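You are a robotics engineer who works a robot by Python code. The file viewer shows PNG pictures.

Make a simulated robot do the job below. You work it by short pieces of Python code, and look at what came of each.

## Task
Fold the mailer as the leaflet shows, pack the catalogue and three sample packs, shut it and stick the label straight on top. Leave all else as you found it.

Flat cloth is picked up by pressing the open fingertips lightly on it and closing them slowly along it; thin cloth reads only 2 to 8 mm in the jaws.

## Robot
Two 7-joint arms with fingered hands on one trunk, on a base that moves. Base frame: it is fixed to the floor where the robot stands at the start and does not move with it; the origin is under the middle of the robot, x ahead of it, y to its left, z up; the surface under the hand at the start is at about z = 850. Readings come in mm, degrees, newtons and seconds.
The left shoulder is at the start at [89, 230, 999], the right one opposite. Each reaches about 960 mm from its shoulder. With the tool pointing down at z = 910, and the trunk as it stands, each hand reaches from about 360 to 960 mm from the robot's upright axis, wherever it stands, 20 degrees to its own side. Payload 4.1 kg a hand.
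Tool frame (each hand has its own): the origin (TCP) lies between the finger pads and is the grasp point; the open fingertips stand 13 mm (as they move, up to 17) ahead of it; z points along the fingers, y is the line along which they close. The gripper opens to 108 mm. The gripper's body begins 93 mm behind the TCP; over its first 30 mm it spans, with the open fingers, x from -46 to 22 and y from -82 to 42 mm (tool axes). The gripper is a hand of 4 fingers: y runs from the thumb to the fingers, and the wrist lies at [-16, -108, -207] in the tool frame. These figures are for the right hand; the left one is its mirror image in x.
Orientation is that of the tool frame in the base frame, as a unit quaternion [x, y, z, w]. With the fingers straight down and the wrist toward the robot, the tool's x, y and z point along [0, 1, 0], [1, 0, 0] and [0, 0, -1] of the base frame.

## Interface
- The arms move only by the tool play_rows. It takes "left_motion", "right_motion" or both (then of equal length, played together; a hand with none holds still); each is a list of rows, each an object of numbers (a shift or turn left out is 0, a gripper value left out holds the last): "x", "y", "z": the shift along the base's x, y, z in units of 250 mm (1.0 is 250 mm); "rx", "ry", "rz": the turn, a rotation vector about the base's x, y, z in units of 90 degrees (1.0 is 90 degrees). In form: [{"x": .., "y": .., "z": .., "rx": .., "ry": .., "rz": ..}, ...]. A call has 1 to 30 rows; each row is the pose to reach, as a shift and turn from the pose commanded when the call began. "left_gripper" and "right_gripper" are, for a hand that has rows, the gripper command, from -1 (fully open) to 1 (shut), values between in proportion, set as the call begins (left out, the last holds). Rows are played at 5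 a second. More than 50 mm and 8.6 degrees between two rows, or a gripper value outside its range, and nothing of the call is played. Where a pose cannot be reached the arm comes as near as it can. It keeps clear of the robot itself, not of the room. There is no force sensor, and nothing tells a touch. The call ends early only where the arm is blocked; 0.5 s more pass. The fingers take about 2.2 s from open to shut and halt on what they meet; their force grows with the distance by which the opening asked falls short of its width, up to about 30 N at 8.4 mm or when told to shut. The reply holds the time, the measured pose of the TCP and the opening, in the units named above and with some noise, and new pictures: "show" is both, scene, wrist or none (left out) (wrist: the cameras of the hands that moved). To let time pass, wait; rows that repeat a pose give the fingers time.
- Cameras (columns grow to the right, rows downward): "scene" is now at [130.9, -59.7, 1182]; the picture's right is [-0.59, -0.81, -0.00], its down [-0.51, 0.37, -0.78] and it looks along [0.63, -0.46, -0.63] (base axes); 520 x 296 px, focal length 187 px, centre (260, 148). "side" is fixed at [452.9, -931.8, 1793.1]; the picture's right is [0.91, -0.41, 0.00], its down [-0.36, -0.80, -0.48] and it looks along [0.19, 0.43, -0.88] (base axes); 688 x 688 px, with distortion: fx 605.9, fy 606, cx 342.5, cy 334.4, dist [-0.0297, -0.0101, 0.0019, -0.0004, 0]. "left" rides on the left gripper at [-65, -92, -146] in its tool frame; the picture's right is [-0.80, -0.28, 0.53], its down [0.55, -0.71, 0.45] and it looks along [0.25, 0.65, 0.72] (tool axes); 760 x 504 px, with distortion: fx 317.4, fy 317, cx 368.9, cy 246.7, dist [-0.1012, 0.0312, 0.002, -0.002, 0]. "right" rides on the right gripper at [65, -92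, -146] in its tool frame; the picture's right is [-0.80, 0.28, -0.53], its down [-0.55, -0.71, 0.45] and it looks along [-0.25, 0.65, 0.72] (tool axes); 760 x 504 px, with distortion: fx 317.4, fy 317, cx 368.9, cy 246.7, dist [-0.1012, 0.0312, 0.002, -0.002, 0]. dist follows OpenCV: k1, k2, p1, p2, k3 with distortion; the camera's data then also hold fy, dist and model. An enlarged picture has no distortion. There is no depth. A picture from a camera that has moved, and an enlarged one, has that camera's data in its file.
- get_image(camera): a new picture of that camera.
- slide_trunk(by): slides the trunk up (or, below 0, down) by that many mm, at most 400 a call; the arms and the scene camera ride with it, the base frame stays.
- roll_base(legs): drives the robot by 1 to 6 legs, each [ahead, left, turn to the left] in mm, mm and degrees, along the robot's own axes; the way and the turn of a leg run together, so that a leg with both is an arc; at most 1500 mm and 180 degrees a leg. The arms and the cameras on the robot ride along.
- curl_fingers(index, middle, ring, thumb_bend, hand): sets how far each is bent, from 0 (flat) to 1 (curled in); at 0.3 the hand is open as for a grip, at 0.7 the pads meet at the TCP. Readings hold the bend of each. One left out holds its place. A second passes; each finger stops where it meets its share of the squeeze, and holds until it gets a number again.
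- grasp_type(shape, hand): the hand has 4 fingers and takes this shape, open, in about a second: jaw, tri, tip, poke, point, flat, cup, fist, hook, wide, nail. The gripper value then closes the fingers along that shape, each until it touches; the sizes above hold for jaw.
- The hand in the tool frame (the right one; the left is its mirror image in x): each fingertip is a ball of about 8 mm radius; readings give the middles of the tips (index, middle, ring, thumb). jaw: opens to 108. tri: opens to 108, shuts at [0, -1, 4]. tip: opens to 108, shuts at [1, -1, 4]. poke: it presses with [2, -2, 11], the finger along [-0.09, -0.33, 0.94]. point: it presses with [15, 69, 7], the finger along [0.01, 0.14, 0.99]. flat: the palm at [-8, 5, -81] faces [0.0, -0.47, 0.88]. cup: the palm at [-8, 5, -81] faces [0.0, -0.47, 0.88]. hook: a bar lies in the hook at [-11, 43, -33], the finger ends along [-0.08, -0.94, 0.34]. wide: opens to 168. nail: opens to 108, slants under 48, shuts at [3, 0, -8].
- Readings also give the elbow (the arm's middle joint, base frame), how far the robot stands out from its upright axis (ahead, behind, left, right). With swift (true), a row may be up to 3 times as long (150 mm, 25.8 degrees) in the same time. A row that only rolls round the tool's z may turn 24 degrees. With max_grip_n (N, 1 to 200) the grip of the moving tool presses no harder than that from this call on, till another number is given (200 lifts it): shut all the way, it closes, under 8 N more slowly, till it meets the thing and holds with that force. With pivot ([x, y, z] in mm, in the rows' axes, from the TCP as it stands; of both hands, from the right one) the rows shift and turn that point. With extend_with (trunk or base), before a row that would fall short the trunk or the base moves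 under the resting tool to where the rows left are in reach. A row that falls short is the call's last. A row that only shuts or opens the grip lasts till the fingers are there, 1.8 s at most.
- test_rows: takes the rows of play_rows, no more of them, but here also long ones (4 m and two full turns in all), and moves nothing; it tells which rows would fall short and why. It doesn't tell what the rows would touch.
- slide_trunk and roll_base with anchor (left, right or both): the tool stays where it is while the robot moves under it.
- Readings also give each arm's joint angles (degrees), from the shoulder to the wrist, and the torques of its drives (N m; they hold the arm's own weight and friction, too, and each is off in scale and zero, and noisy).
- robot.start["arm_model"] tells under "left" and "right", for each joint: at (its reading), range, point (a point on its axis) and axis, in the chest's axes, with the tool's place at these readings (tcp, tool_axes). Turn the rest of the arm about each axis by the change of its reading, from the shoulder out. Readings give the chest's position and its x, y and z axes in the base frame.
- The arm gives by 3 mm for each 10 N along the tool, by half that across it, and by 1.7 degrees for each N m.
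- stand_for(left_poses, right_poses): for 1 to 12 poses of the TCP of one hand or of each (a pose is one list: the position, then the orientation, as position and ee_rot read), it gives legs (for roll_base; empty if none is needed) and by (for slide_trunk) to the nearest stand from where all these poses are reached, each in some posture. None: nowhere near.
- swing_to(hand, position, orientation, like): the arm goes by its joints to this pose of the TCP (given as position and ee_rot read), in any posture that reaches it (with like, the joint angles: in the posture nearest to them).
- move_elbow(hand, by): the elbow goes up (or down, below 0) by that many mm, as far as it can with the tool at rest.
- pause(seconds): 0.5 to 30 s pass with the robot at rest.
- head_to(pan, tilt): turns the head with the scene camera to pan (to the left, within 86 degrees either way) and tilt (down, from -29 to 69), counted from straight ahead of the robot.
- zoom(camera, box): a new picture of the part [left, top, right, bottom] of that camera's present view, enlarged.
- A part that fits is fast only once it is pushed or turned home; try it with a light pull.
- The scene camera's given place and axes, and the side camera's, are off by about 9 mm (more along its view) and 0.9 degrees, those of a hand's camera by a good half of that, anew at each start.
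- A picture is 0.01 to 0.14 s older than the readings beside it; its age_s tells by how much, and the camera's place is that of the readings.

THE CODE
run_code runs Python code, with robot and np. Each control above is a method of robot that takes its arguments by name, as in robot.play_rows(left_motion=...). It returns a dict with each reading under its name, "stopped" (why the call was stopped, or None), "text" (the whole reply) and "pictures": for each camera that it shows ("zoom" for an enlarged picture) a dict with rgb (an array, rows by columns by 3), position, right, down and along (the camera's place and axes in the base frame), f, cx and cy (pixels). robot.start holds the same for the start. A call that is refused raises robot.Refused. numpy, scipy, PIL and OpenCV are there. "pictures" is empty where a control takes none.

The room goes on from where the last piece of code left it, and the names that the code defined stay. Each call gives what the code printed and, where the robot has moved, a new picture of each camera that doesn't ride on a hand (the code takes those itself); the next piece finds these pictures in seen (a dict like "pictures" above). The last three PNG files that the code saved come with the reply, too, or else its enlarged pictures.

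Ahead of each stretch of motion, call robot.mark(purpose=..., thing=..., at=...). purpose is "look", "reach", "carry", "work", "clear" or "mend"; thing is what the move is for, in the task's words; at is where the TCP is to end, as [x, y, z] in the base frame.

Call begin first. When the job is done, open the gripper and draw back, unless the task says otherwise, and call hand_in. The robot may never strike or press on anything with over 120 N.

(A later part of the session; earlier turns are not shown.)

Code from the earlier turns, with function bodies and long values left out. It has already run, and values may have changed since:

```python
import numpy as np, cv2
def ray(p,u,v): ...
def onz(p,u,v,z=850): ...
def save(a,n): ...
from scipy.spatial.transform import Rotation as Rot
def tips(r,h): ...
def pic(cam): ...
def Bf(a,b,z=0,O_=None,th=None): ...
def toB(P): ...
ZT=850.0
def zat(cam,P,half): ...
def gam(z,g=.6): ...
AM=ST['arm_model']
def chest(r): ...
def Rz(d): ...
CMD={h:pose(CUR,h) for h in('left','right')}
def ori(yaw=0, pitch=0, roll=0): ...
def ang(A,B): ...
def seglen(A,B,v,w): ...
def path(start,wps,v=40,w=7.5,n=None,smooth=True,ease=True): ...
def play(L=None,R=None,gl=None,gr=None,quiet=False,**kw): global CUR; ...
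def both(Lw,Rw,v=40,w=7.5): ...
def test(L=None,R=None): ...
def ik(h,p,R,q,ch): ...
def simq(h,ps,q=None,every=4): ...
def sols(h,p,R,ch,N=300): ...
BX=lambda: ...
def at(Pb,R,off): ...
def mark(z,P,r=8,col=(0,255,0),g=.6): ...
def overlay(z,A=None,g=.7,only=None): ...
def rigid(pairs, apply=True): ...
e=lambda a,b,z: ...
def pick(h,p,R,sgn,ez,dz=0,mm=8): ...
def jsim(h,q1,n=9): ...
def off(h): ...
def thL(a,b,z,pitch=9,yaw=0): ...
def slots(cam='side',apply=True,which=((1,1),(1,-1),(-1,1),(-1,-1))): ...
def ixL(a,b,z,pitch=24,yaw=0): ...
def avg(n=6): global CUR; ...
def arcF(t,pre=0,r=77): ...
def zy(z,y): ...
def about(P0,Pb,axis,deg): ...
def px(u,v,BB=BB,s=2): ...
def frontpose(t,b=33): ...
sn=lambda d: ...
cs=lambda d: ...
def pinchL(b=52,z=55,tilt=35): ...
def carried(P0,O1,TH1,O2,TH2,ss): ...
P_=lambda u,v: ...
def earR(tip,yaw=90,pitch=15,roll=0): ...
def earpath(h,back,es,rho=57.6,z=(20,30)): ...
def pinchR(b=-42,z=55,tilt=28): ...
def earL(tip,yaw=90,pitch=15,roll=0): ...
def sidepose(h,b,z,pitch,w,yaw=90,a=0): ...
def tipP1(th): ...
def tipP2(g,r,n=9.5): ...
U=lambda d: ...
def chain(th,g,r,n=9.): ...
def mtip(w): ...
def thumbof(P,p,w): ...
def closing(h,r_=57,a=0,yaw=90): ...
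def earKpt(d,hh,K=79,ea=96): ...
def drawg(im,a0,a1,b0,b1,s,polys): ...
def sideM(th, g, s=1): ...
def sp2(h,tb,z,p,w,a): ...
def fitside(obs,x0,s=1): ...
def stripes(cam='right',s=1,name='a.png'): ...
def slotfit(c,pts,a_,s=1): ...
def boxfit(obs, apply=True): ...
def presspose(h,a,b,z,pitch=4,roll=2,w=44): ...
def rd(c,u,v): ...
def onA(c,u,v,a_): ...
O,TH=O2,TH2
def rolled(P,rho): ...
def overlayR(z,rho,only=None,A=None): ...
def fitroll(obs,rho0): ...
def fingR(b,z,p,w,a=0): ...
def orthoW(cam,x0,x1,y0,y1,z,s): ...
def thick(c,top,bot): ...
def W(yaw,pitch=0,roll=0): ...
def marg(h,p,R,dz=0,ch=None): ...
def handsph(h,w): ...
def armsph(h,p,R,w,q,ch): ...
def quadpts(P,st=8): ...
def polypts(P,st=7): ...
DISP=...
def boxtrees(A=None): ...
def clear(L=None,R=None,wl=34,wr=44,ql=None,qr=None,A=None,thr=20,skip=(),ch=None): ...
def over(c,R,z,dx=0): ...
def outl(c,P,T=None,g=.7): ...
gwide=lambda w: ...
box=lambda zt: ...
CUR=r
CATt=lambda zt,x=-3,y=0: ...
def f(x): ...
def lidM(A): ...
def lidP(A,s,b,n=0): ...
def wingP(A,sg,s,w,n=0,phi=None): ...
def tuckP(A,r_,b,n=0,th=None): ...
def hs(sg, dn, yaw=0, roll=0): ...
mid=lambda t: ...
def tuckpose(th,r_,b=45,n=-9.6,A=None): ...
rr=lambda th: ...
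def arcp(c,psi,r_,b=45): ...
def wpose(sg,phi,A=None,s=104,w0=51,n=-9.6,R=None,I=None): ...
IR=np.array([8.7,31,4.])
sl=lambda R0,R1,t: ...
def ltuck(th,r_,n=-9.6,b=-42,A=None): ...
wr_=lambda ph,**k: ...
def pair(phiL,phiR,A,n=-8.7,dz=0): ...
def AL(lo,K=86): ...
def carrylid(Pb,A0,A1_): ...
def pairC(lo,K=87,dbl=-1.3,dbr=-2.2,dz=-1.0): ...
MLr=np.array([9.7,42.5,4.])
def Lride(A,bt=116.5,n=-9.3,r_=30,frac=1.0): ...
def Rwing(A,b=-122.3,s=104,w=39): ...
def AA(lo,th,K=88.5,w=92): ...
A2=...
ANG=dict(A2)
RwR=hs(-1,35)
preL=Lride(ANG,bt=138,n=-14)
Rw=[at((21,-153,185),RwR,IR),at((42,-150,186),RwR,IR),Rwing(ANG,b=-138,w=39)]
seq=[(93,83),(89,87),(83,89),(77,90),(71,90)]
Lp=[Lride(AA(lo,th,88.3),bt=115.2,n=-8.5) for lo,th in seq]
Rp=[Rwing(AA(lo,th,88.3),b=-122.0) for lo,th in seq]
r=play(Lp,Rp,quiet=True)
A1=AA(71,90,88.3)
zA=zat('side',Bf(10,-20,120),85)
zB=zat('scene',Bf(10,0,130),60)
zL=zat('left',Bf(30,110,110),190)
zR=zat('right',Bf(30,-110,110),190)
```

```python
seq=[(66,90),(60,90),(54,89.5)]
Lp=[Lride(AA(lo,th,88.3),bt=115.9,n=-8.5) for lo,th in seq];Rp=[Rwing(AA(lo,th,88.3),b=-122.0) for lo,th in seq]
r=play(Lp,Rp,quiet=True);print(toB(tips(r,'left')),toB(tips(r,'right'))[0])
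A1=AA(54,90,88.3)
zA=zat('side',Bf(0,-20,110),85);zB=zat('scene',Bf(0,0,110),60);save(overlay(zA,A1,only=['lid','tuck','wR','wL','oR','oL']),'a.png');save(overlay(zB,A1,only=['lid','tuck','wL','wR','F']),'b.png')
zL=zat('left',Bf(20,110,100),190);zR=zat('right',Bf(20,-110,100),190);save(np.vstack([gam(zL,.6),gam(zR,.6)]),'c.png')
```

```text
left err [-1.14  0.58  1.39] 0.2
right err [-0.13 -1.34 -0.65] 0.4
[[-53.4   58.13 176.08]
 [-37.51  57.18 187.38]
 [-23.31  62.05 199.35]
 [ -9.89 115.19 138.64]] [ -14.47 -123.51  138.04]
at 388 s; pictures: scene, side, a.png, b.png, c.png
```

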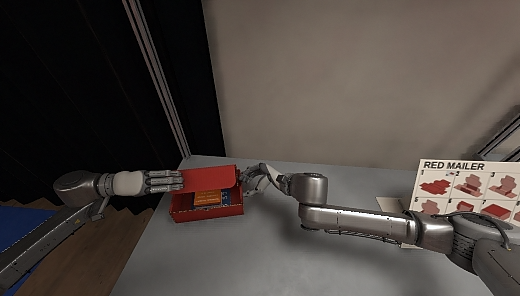

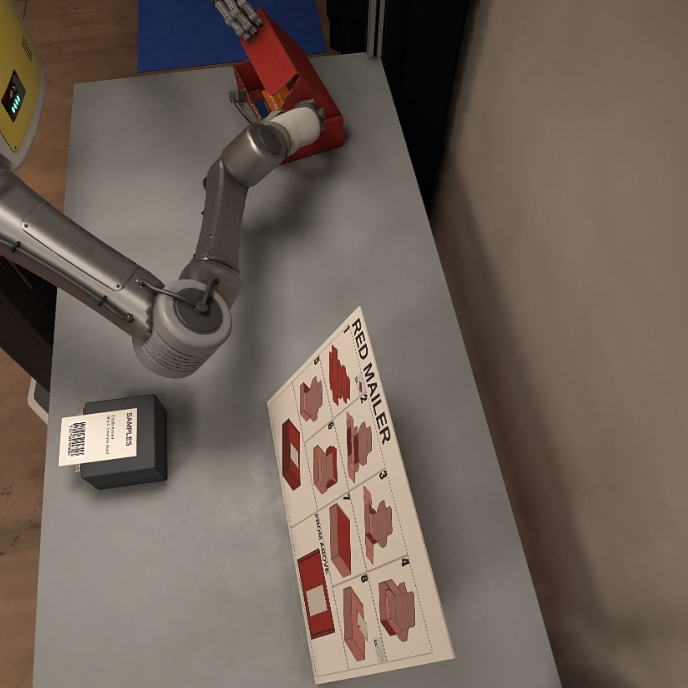

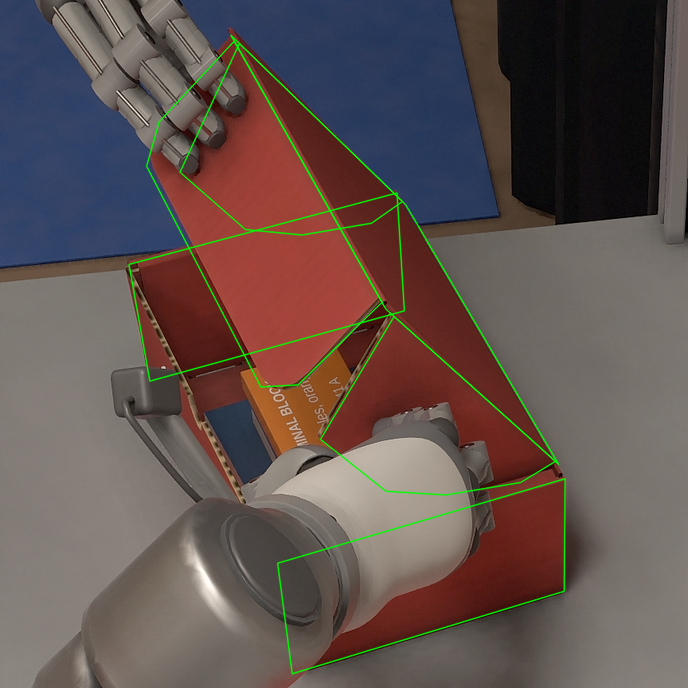

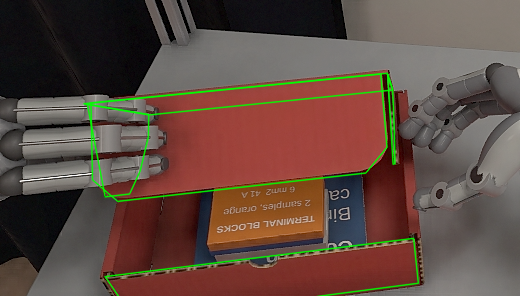

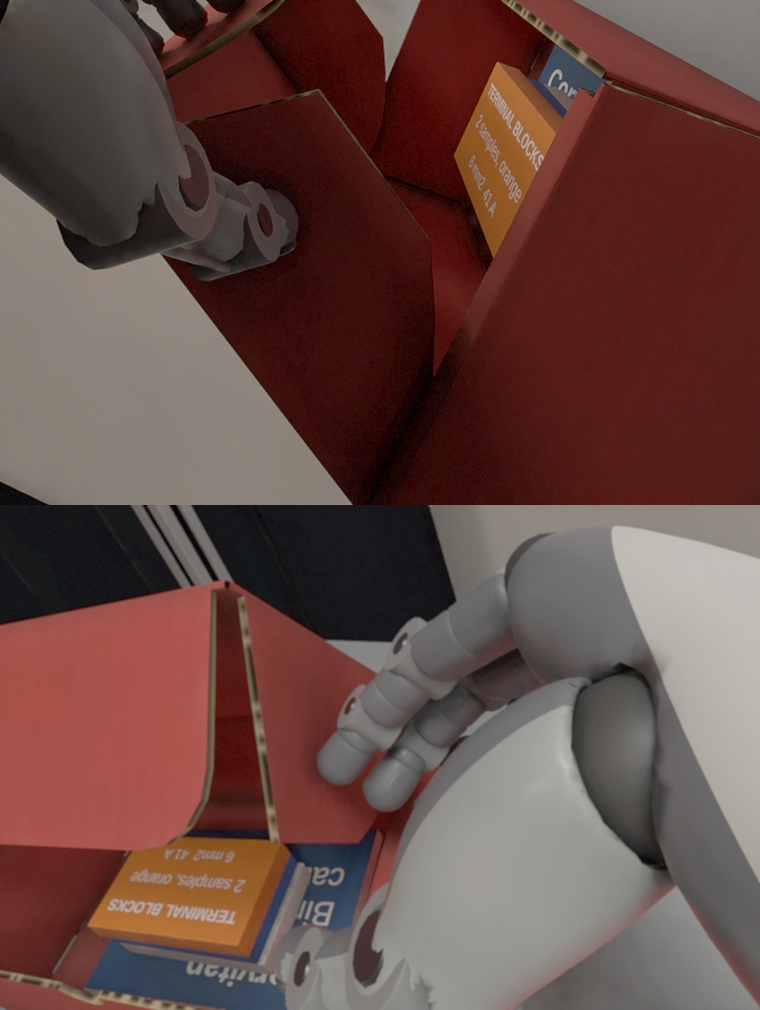

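```python
ANG=AA(54,90,88.3,89)
def Lride2(A,pt=45,bm=55,n=-8.5,r_=30):
    psi=A['K']+A['lid']+A['tuck']-90
    R=Rot.from_rotvec(e(0,1,0)*np.radians(90-psi)).as_matrix()@ori(-90,pt)
    return at(tuckP(A,r_,bm+8*np.radians(45-pt)*-1,n),R,MLr)
ch=chest(CUR);rgR=np.array(AM['right']['range'])
for nm,Rl_ in(('90',ori(90,0)),('75',ori(75,0)),('60',ori(60,0)),('80,15',ori(80,15))):
    def Rlid(A,s=60,b=30,n=-8.5): return at(lidP(A,s,b,n),Rl_,IR)
    Rw=[(CMD['right'][0]+e(2,-22,14),RwR),at((35,-135,195),sl(RwR,Rl_,.4),IR),at((62,-30,178),sl(RwR,Rl_,.9),IR),Rlid(ANG,n=-22),Rlid(AA(22,100))]
    P=path(CMD['right'],Rw,v=25);q=CUR['right_joint angles'];mm=99;em=0
    for p,Rm in P:
        q,er,pts=ik('right',p,Rm,q,ch);mm=min(mm,np.minimum(q-rgR[:,0],rgR[:,1]-q).min());em=max(em,er)
    print(nm,round(ang(RwR,Rl_)),np.round(q).astype(int),'minmarg',round(mm),'err',round(em),np.round(toB(pts[3])))
simq('left',[Lride2(AA(lo,th),pt) for lo,th,pt in((50,90,40),(42,92,30),(36,97,25),(29,101,22),(22,100,20))],every=1)
```

```text
90 102 [ 101   -1 -129   56   10   37   87] minmarg 16 err 0 [-175. -303.  482.]
75 91 [ 105    2 -129   70   18   18   91] minmarg 15 err 0 [-175. -314.  515.]
60 80 [ 107    3 -127   82   28    1   93] minmarg 16 err 0 [-177. -318.  534.]
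80,15 89 [  88    9 -113   68    6   21   80] minmarg 30 err 0 [-180. -390.  426.]
left 0 [-17  54   0 104 -44  56  46] e 0 elbB [-391.  430.  233.] wrB [-82. 305. 233.]
left 1 [-24  52   2 112 -54  45  42] e 0 elbB [-436.  433.  233.] wrB [-135.  289.  234.]
left 2 [-27  45   4 114 -60  40  32] e 0 elbB [-477.  410.  208.] wrB [-172.  278.  211.]
left 3 [-29  35   5 113 -62  41  16] e 0 elbB [-517.  366.  173.] wrB [-199.  271.  173.]
left 4 [-30  28   6 111 -61  43   5] e 0 elbB [-541.  332.  153.] wrB [-216.  265.  143.]
at 388 s; pictures: none, as the robot has not moved
```

```python
RLid=ori(90,4);IR3=np.array([8.7,23,4.])
def Rlid(A,s=60,b=30,n=-8.5): return at(lidP(A,s,b,n),RLid,IR3)
Rw=[(CMD['right'][0]+e(4,-20,10),RwR),at((40,-140,180),sl(RwR,RLid,.45),IR),at((62,-50,172),sl(RwR,RLid,.9),IR3),Rlid(ANG,n=-20)]
Rp=path(CMD['right'],Rw,v=34,w=8.2);print(len(Rp))
q=clear(None,Rp,wl=69,wr=lambda i:max(30,46-8*i),thr=12);test(None,Rp)
for lo,th,pt in((50,90,40),(36,97,25),(29,101,22),(22,100,20)):
    A=AA(lo,th);q=clear([Lride2(A,pt)],[Rlid(A)],wl=69,wr=30,A=A,thr=9,ql=q['left'],qr=q['right'])
```

```text
17
16 r0-lid 10
q {'left': [-13, 54, -2, 99, -40, 61, 48], 'right': [98, -3, -127, 44, 9, 45, 87]}
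every row is in reach
right fingertips at the last pose, as now bent (base frame): [[843.0, 106.0, 988.0], [861.0, 107.0, 988.0], [879.0, 107.0, 992.0], [852.0, 45.0, 985.0]]
0 l10-lid 7; l0-tuck -1; l15-wL 2; r0-lid -1
q {'left': [-17, 54, 0, 104, -44, 56, 46], 'right': [98, -2, -126, 49, 8, 42, 86]}
0 l10-lid 7; l0-tuck -0; r0-lid -1
q {'left': [-28, 45, 3, 114, -59, 40, 31], 'right': [98, -1, -125, 53, 8, 38, 86]}
0 l10-lid 7; l0-tuck -1; r0-lid -1
q {'left': [-30, 35, 5, 113, -61, 41, 16], 'right': [98, 0, -125, 54, 7, 37, 86]}
0 l0-F 0; l10-lid 7; l0-tuck -1; l15-oL 9; r0-lid -1
q {'left': [-31, 28, 6, 111, -61, 43, 5], 'right': [97, 0, -124, 55, 7, 36, 85]}
at 388 s; pictures: scene, side
```

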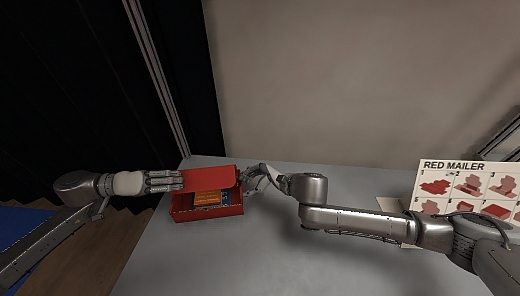

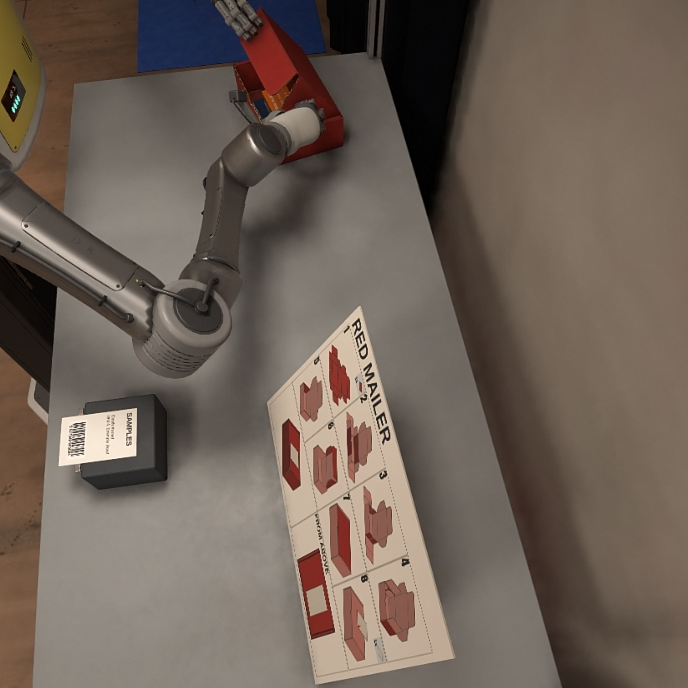

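```python
Lp=[Lride2(AA(53.5,89.5),42),Lride2(AA(53,89.5),38)]
robot.mark(purpose='reach',thing='mailer lid',at=Rp[-1][0].tolist())
r=play(Lp,Rp,gr=gwide(30));print(toB(tips(r,'left')),toB(tips(r,'right')))
A1=AA(53,90,88.3,88)
zA=zat('side',Bf(0,-20,110),85);zB=zat('scene',Bf(0,0,110),60);save(overlay(zA,A1,only=['lid','tuck','wR','wL','oR','oL','F']),'a.png');save(overlay(zB,A1,only=['lid','tuck','wL','wR','F']),'b.png')
zL=pic('left');save(overlay(zL,A1,only=['tuck','F']),'c.png')
```

```text
t 392.0 stopped None
left [749.2, 160.1, 1012.5] B [-34.61  89.48 162.5 ] w 69.5 jaw q [-16.8, 56.3, 0.2, 105.4, -45.1, 54.1, 51.8] elb [404.4, 512.4, 1097.8]
right [848.5, 77.0, 991.2] B [ 66.54   8.64 141.2 ] w 30.5 wide q [97.5, -2.8, -124.3, 44.0, 5.7, 44.7, 89.0] elb [597.5, -229.8, 1311.9]
left joints allow a turn about the tool's z of: [360.0, -140.0]|right joints allow a turn about the tool's z of: [60.0, -10.0]
left err [-0.68 -0.5   1.21] 0.3
right err [-2.06  1.86  0.55] 0.3
[[-54.61  54.59 175.8 ]
 [-39.95  53.87 187.59]
 [-28.93  55.81 200.08]
 [-13.02 121.39 142.04]] [[ 58.71  31.54 139.33]
 [ 76.51  31.22 138.66]
 [ 94.32  31.12 142.31]
 [ 67.74 -14.79 136.34]]
at 392 s; pictures: scene, side, a.png, b.png, c.png
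```

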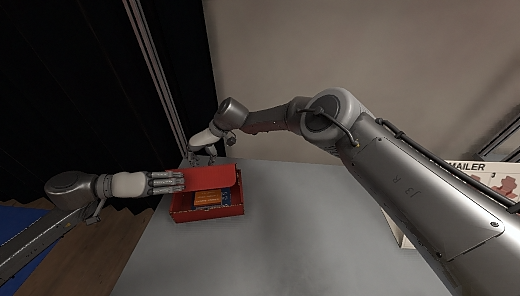

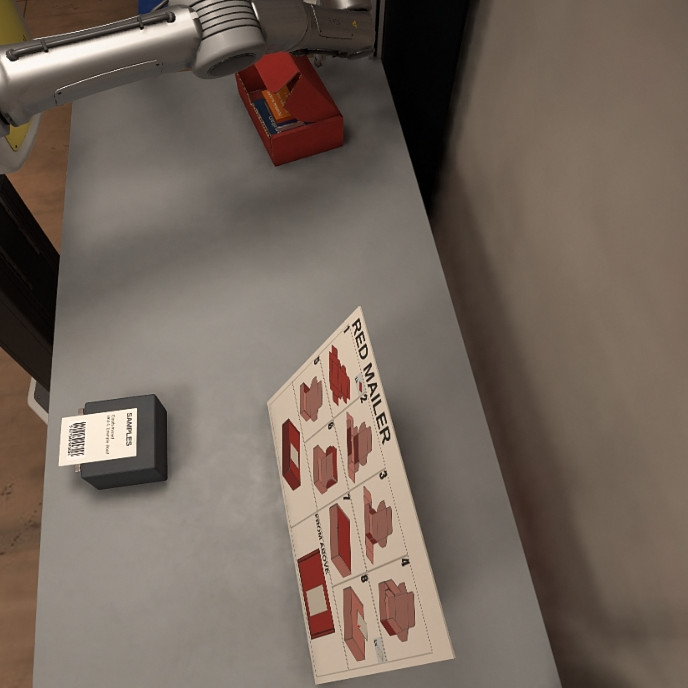

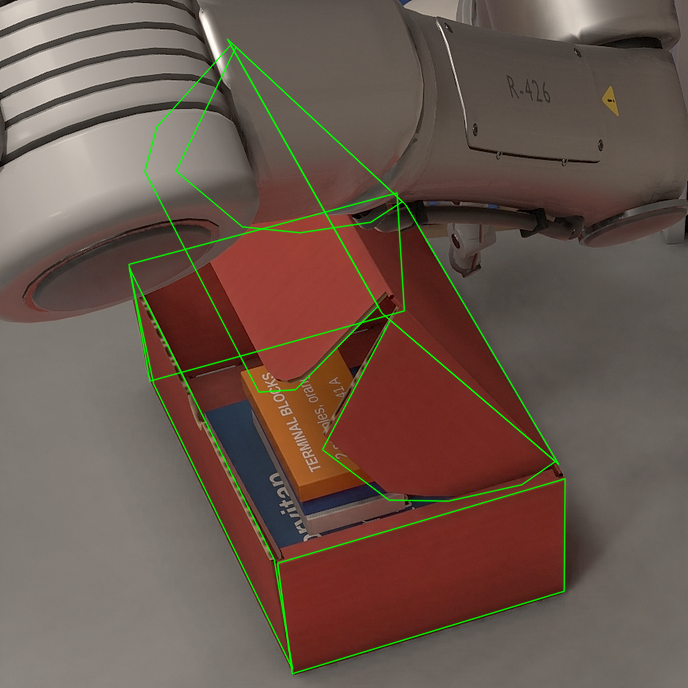

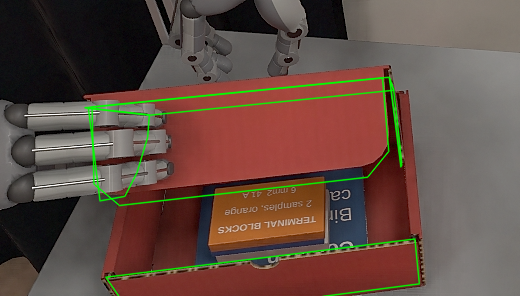

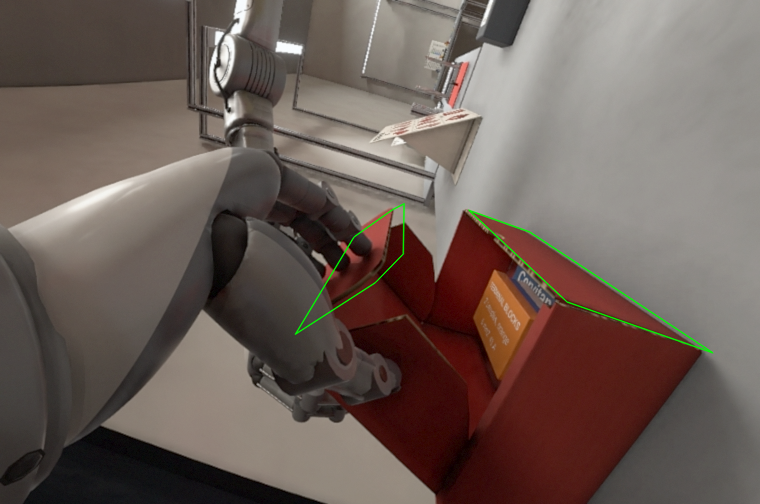

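```python
oR=np.array(off('right'))
Rl2=lambda A,**k:(lambda P:(P[0]-oR*.5,P[1]))(Rlid(A,**k))
seq=[(53,90,37,-11),(50,90.5,33,-8.5),(46,91.5,29,-8),(42,93,26,-8),(38,96,24,-8),(34,99,22,-8)]
Lp=[Lride2(AA(lo,th,88.3),pt,r_=31) for lo,th,pt,n in seq];Rp=[Rl2(AA(lo,th,88.3),n=n) for lo,th,pt,n in seq]
print([round(seglen(a_,b_,49,8.5),2) for a_,b_ in zip([CMD['left']]+Lp,Lp)])
robot.mark(purpose='work',thing='mailer lid and tuck flap',at=Rlid(AA(0,88))[0].tolist())
r=play(Lp,Rp,quiet=True);print(toB(tips(r,'left')),toB(tips(r,'right')))
A1=AA(34,99,88.3,88)
zA=zat('side',Bf(-20,-60,90),65);zB=zat('scene',Bf(-40,0,100),55);save(overlay(zA,A1,only=['lid','tuck','wR','oR','F']),'a.png');save(overlay(zB,A1,only=['lid','tuck','wR','F']),'b.png')
zL=zat('left',Bf(-70,60,90),200);save(overlay(zL,A1,only=['tuck','F']),'c.png')
```

```text
[np.float64(0.13), np.float64(0.63), np.float64(0.75), np.float64(0.74), np.float64(0.86), np.float64(0.86)]
left err [-1.51 -0.57  0.55] 0.5
right err [1.35 0.1  2.14] 0.9
[[-73.85  51.87 119.45]
 [-66.49  51.35 137.75]
 [-63.13  52.12 154.16]
 [-39.68 130.87 119.93]] [[ 36.02  29.68 120.57]
 [ 55.    28.45 120.14]
 [ 72.79  28.13 123.89]
 [ 45.79 -17.45 117.31]]
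at 394 s; pictures: scene, side, a.png, b.png, c.png
```

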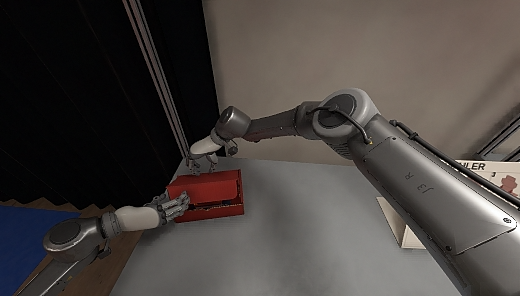

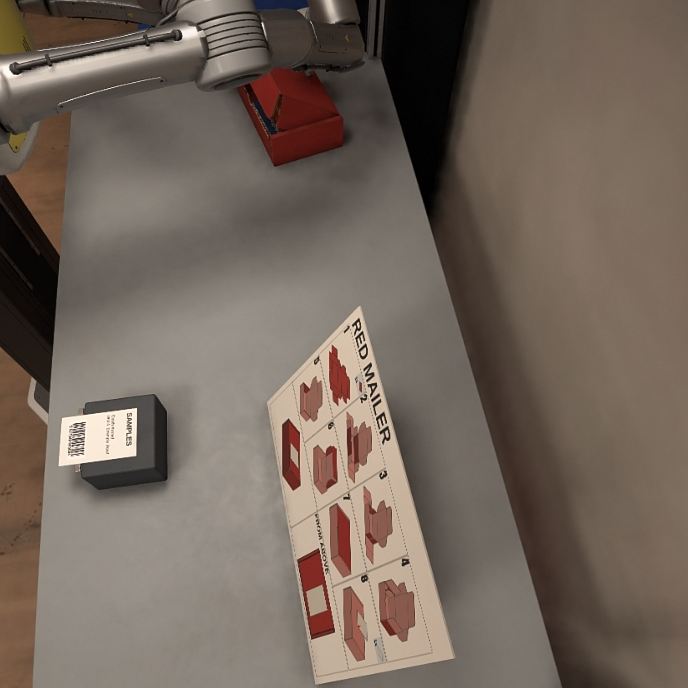

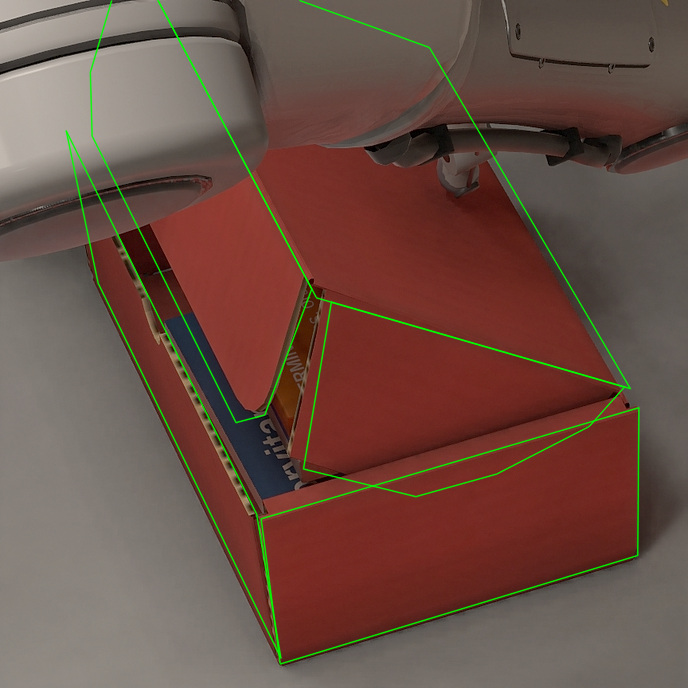

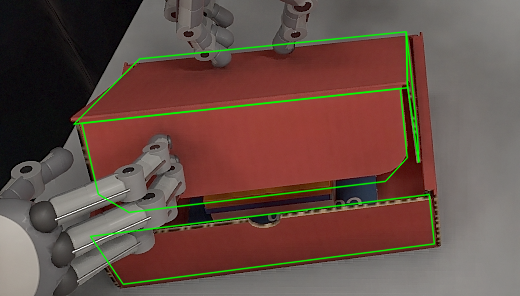

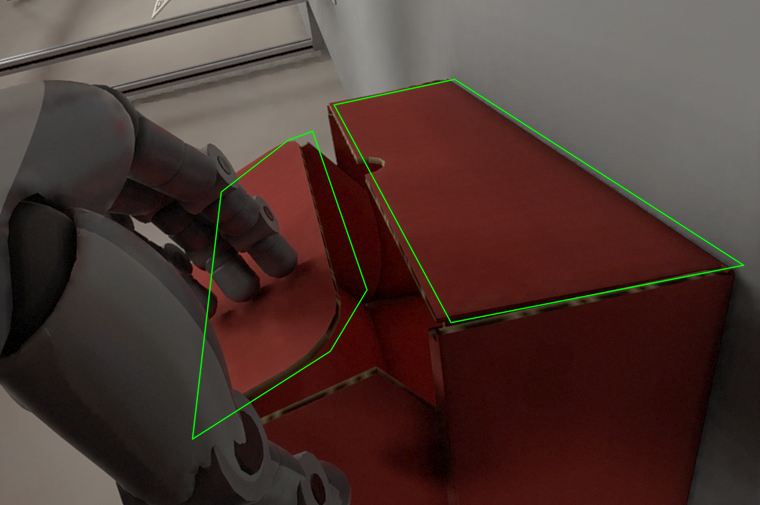

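```python
def az(*obs):
    A=np.zeros((2,2));b=np.zeros(2)
    for c,u,v in obs:
        o,d=ray(c,u,v);o2=toB(o)[[0,2]];d2=(BX().T@d)[[0,2]];d2/=np.linalg.norm(d2);M=np.eye(2)-np.outer(d2,d2);A+=M;b+=M@o2
    return np.round(np.linalg.solve(A,b),1)
print('tuck edge',az((zB,210,194),(zL,337,290)),az((zB,370,175),(zL,304,155)),az((zA,160,238),(zB,210,194)),az((zA,238,400),(zB,370,175)),az((zA,160,238),(zL,320,222)))
print('front top',az((zB,180,225),(zL,410,265)),az((zB,425,194),(zL,331,110)),az((zA,250,508),(zB,425,194)),az((zA,120,245),(zL,395,230)))
print('ridge',az((zA,313,281),(zB,409,84)),az((zA,255,175),(zB,230,102)))
print(tuckP(A1,72,0),tuckP(A1,0,0),toB(zL['position']))
```

```text
tuck edge [-74.  104.8] [-73.6 104. ] [-68.5  96.2] [-70.8  99.5] [-70.8 104.6]
front top [-81.   81.5] [-80.5  81.6] [-81.1  82.6] [-80.4  80.4]
ridge [-42.7 162.5] [-44.4 166.3]
[-74.56   0.    95.75] [-44.13   0.   161.01] [-174.24  236.5   108.16]
at 394 s; pictures: none, as the robot has not moved
```

```python
seq=[(31,98.8,21),(28,98.3,20),(25.5,98,20),(23.2,97.5,20)]
Lp=[Lride2(AA(lo,th,88.3),pt,r_=30) for lo,th,pt in seq];Rp=[Rl2(AA(lo,th,88.3),n=-7.7) for lo,th,pt in seq]
r=play(Lp,Rp,quiet=True);print(toB(tips(r,'left')),toB(tips(r,'right')))
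A1=AA(25,101,90,88)
zA=zat('side',Bf(-20,-60,90),65);zB=zat('scene',Bf(-40,0,100),55);save(gam(zA,.7),'a.png');save(gam(zB,.7),'b.png')
zL=zat('left',Bf(-70,60,90),200);save(gam(zL,.7),'c.png')
```

```text
left err [-2.35  0.6  -0.73] 0.0
right err [ 2.9  -0.52  4.01] 0.9
[[-81.19  52.63  92.16]
 [-75.88  52.66 108.22]
 [-75.44  53.06 126.9 ]
 [-49.81 132.88  96.99]] [[ 30.72  29.06 113.05]
 [ 49.7   27.84 112.54]
 [ 67.51  27.51 116.22]
 [ 40.48 -18.06 109.66]]
at 395 s; pictures: scene, side, a.png, b.png, c.png
```

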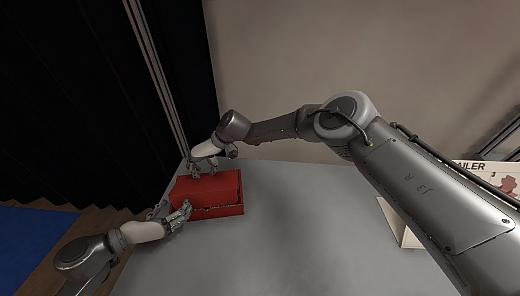

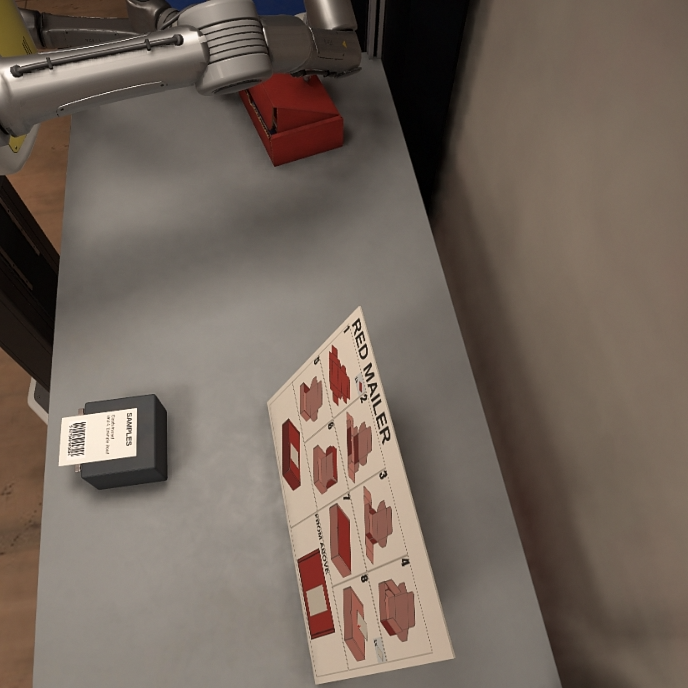

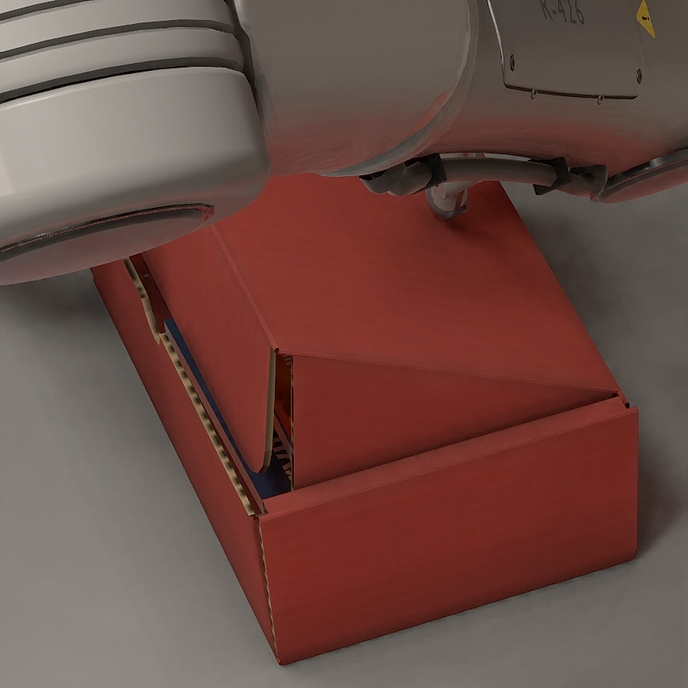

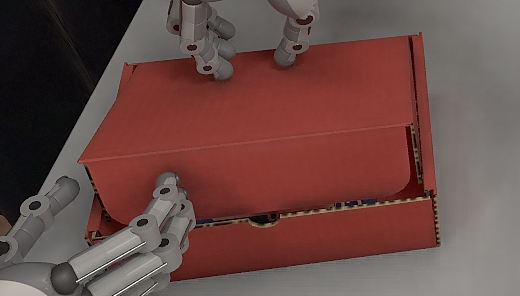

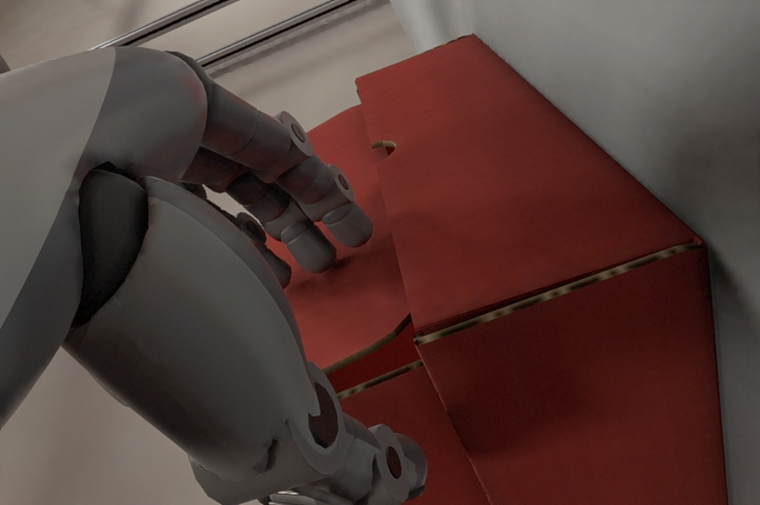

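```python
RL_w=ori(-90,20);R0l=CMD['left'][1];p0=CMD['left'][0]
Lp=[(p0+e(-3,0,1),R0l)]+path((p0+e(-3,0,1),R0l),[(p0+e(-28,8,16),sl(R0l,RL_w,.1)),at((-110,75,165),sl(R0l,RL_w,.55),MLr)],v=22,w=8)
def Rl3(lo,n=-6.8,ro=0):
    R=Rot.from_rotvec(e(0,-1,0)*np.radians(ro)).as_matrix()@RLid
    p,R=at(lidP(AA(lo,90,89),61,30,n),R,IR3);return (p-oR*.5,R)
Rp=[Rl3(lo,ro=ro) for lo,ro in((21,0),(18.5,1),(15.5,3),(12,5),(8.5,7),(5,9),(2,10),(0,10))]
print(len(Lp),toB(Rp[-1][0]+Rp[-1][1]@np.array([-28,23,0])),toB(Rp[-1][0]+Rp[-1][1]@np.array([-2,-23,3])),toB(Rp[-1][0]+Rp[-1][1]@IR3))
clear(Lp,Rp,wl=69,wr=30,A=AA(20,98),thr=3)
r=play(Lp,Rp,quiet=True);print(toB(tips(r,'right')),r['right_joint torques'])
zA=zat('side',Bf(-20,-60,70),65);zB=zat('scene',Bf(-20,0,70),55);save(gam(zA,.7),'a.png');save(gam(zB,.7),'b.png')
zL=pic('left');save(gam(zL,.7),'c.png')
```

```text
8 [53.52 28.79 94.82] [ 29.   -16.89  84.19] [18.07 29.07 84.51]
0 l5-tuck 3; r0-lid -1
1 r0-lid -4
2 r0-lid -7
3 r15-lid -8
4 r15-lid -8
5 r5-lid -7
6 r1-lid -8
7 r1-lid -9
q {'left': [-37, 67, 6, 123, -57, 34, 65], 'right': [93, 4, -117, 64, -10, 21, 87]}
left err [-0.3   1.03  1.44] 0.2
right err [2.15 0.73 5.23] 0.5
[[ 21.08  29.94  90.01]
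 [ 38.73  29.12  92.96]
 [ 55.58  28.94  99.78]
 [ 30.35 -16.85  88.98]] [18.92, 5.1, 0.12, 0.36, -0.17, 0.35, 0.49]
at 397 s; pictures: scene, side, a.png, b.png, c.png
```

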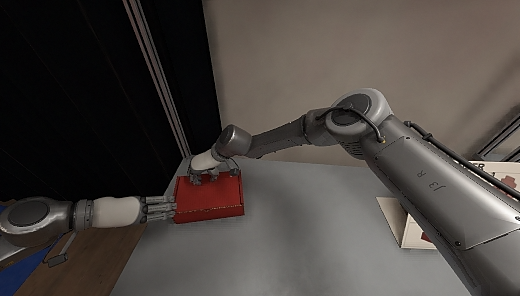

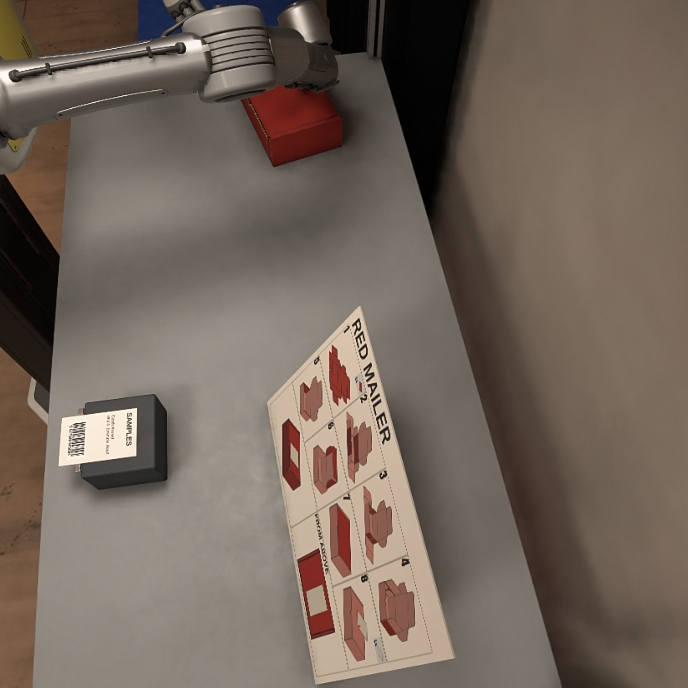

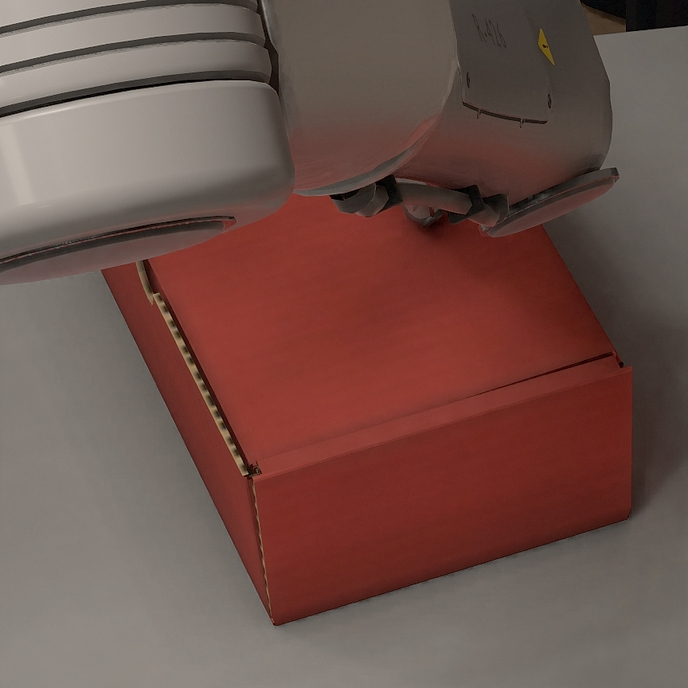

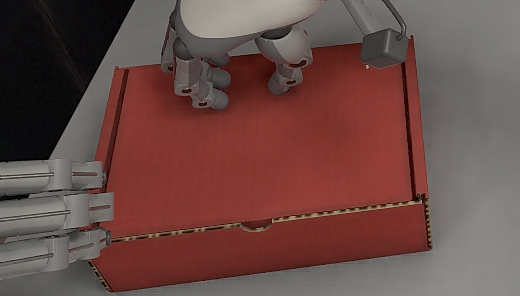

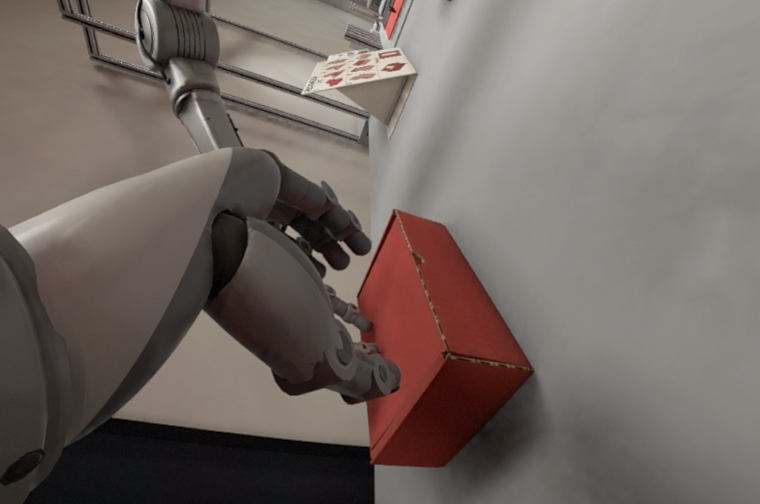

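```python
zD=zat('side',[245,-520,915],65);save(gam(zD,.8),'a.png')
zD2=zat('side',[200,-500,915],32);save(gam(zD2,.7),'b.png')
zD3=zat('left',[245,-520,915],45);save(gam(zD3,.7),'c.png')
print(DISP.min(0),DISP.max(0))
```

```text
[ 183. -603.  926.] [ 340. -446.  928.]
at 397 s; pictures: a.png, b.png, c.png
```

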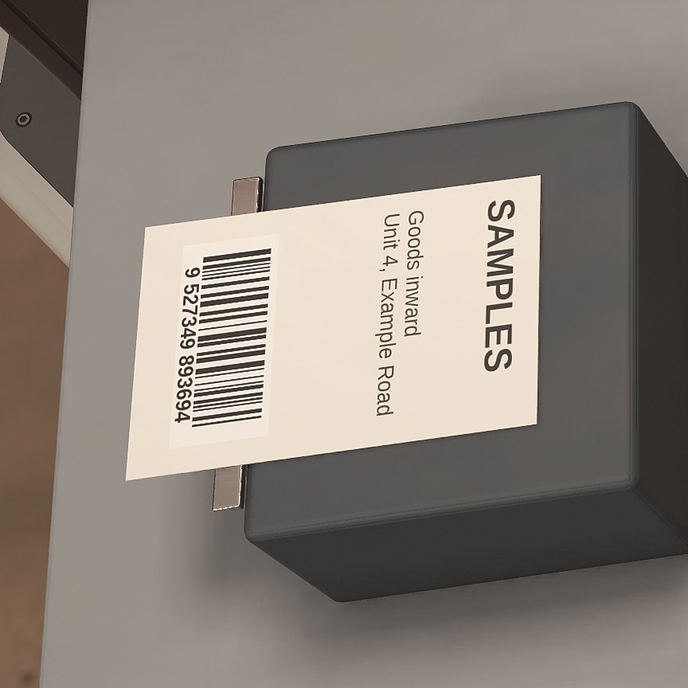

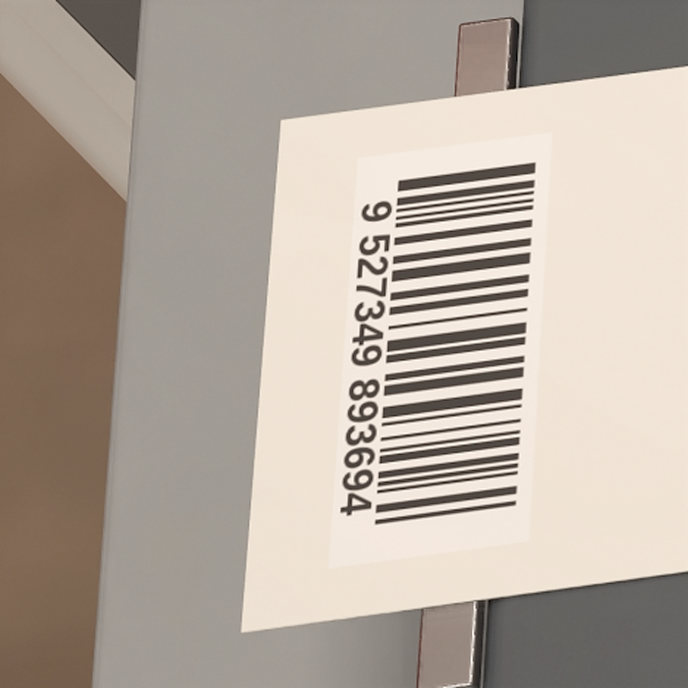

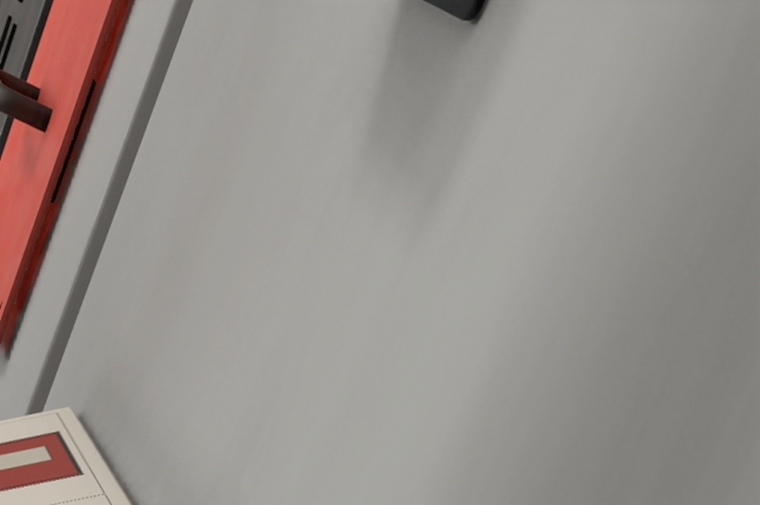

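```python
LB=np.array([onz(zD,u,v,926) for u,v in[(541,175),(537,424),(126,480),(146,227)]]);print(LB,[round(np.linalg.norm(LB[i]-LB[(i+1)%4]),1) for i in range(4)])
ul=(LB[0]+LB[1]-LB[2]-LB[3]);ul/=np.linalg.norm(ul);ylab=np.degrees(np.arctan2(ul[1],ul[0]));print(ylab)
endc=(LB[2]+LB[3])/2;print(endc,(onz(zD,232,179,924)-endc)@ul,(onz(zD,264,178,924)-endc)@ul)
def PR(yaw,tilt,up):
    # tool z along yaw, tilted down; up=+1: fingers on top, -1: thumb on top
    z=Rz(yaw)@np.array([np.cos(np.radians(tilt)),0,-np.sin(np.radians(tilt))]);y=Rz(yaw)@np.array([np.sin(np.radians(tilt)),0,np.cos(np.radians(tilt))])*up
    return np.array([np.cross(y,z),y,z]).T
c_,M_=chest(CUR);hd=np.array([np.cos(np.radians(-19.8)),np.sin(np.radians(-19.8)),0])
def marg2(h,p,R,ch):
    Q,mg,pts=sols(h,np.array(p,float),R,ch,200);out=[]
    for sg in(1,-1):
        idx=np.where((Q[:,5]*sg>0)&(pts[:,3,2]>ZT+90))[0]
        if len(idx): i=idx[np.argmax(mg[idx])];out.append(f"m{int(mg[i]):3d} q{np.round(Q[i]).astype(int).tolist()} el{np.round(pts[i,3]).astype(int).tolist()}")
        else: out.append('none')
    return ' | '.join(out)
for back in(0,120,250):
    ch=(c_-hd*back,M_);print('back',back)
    for up in(1,-1):
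        print(' up',up,'pick ',marg2('right',endc+ul*6,PR(ylab,0,up),ch))
        print(' up',up,'place',marg2('right',Bf(-45,-19,115),PR(TH,20,up),ch))
    print(' L press',marg2('left',Bf(45,-19,90),ori(-90,30),ch))
```

```text
[[ 311.71 -497.42  926.  ]
 [ 291.09 -570.62  926.  ]
 [ 181.43 -539.6   926.  ]
 [ 202.05 -466.53  926.  ]] [np.float64(76.0), np.float64(114.0), np.float64(75.9), np.float64(113.9)]
-15.761879844241058
[ 191.74 -503.06  926.  ] 23.12561799624667 32.44669905316605
back 0
 up 1 pick  m 24 q[-41, 3, 27, 83, -11, 89, 41] el[-38, -184, 1002] | m 12 q[-25, -10, 78, 93, 148, -98, -96] el[66, -160, 954]
 up 1 place m 24 q[40, 1, -90, 99, 111, 86, -91] el[441, -289, 1008] | m 22 q[36, -1, -93, 76, -74, -82, 110] el[422, -275, 993]
 up -1 pick  m 12 q[143, 123, 110, 131, 95, 64, 136] el[17, -578, 1346] | m 28 q[-6, 95, -104, 116, -90, -72, -23] el[43, -605, 1315]
 up -1 place m 21 q[79, -1, -83, 90, -139, 84, 92] el[585, -252, 1218] | m 22 q[83, 0, -101, 105, 40, -81, -63] el[590, -255, 1237]
 L press m 61 q[18, 55, -31, 83, -51, 54, 91] el[574, 436, 1094] | m 40 q[18, 59, -24, 103, 117, -49, -64] el[578, 453, 1120]
back 120
 up 1 pick  m 30 q[-36, 11, 14, 88, -3, 75, 29] el[-139, -204, 987] | m 17 q[-23, -6, 61, 96, 147, -82, -107] el[-43, -150, 946]
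 up 1 place m 24 q[51, 2, -86, 85, 121, 80, -78] el[384, -254, 1062] | m 22 q[51, 0, -97, 63, -61, -79, 124] el[380, -243, 1056]
 up -1 pick  m 17 q[-34, -5, 54, 119, -108, 73, -67] el[-97, -122, 974] | m 25 q[-37, 94, -48, 118, -81, -46, -28] el[-106, -548, 1326]
 up -1 place m 24 q[80, 2, -81, 73, -134, 70, 76] el[475, -231, 1231] | m 26 q[83, 3, -99, 90, 43, -69, -78] el[477, -238, 1242]
 L press m 62 q[52, 58, -84, 64, -2, 49, 63] el[581, 405, 1201] | m 49 q[35, 47, -25, 76, 115, -61, -70] el[540, 395, 1109]
back 250
 up 1 pick  m 41 q[-24, 43, -22, 92, 41, 73, -8] el[-244, -355, 1037] | m 11 q[21, -12, 106, 97, 110, -104, -90] el[93, -161, 945]
 up 1 place m 19 q[58, -3, -81, 59, 120, 65, -63] el[292, -174, 1096] | m 16 q[61, -6, -102, 35, -54, -66, 145] el[293, -157, 1099]
 up -1 pick  m 29 q[-34, 29, 23, 115, -117, 42, -30] el[-289, -273, 1028] | m 28 q[-27, 85, -36, 115, -59, -27, -49] el[-227, -502, 1265]
 up -1 place m 19 q[85, -3, -86, 41, -116, 52, 53] el[357, -148, 1250] | m 22 q[83, -1, -95, 63, 52, -56, -100] el[354, -168, 1233]
 L press none | none
at 397 s; pictures: none, as the robot has not moved
```

```python
p0,R0=CMD['right']
robot.mark(purpose='clear',thing='mailer lid',at=(p0+e(-12,-30,50)).tolist())
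r=play(None,path(CMD['right'],[(p0+e(0,0,16),R0),(p0+e(-12,-30,50),R0)],v=20),quiet=True)
zA=zat('side',Bf(-20,-60,70),65);zB=zat('scene',Bf(-20,0,70),55);save(gam(zA,.7),'a.png');save(gam(zB,.7),'b.png')
zL=zat('left',Bf(-70,60,70),120);save(gam(zL,.7),'c.png')
```

```text
right err [-0.19  1.3  -1.77] 0.4
at 399 s; pictures: scene, side, a.png, b.png, c.png
```

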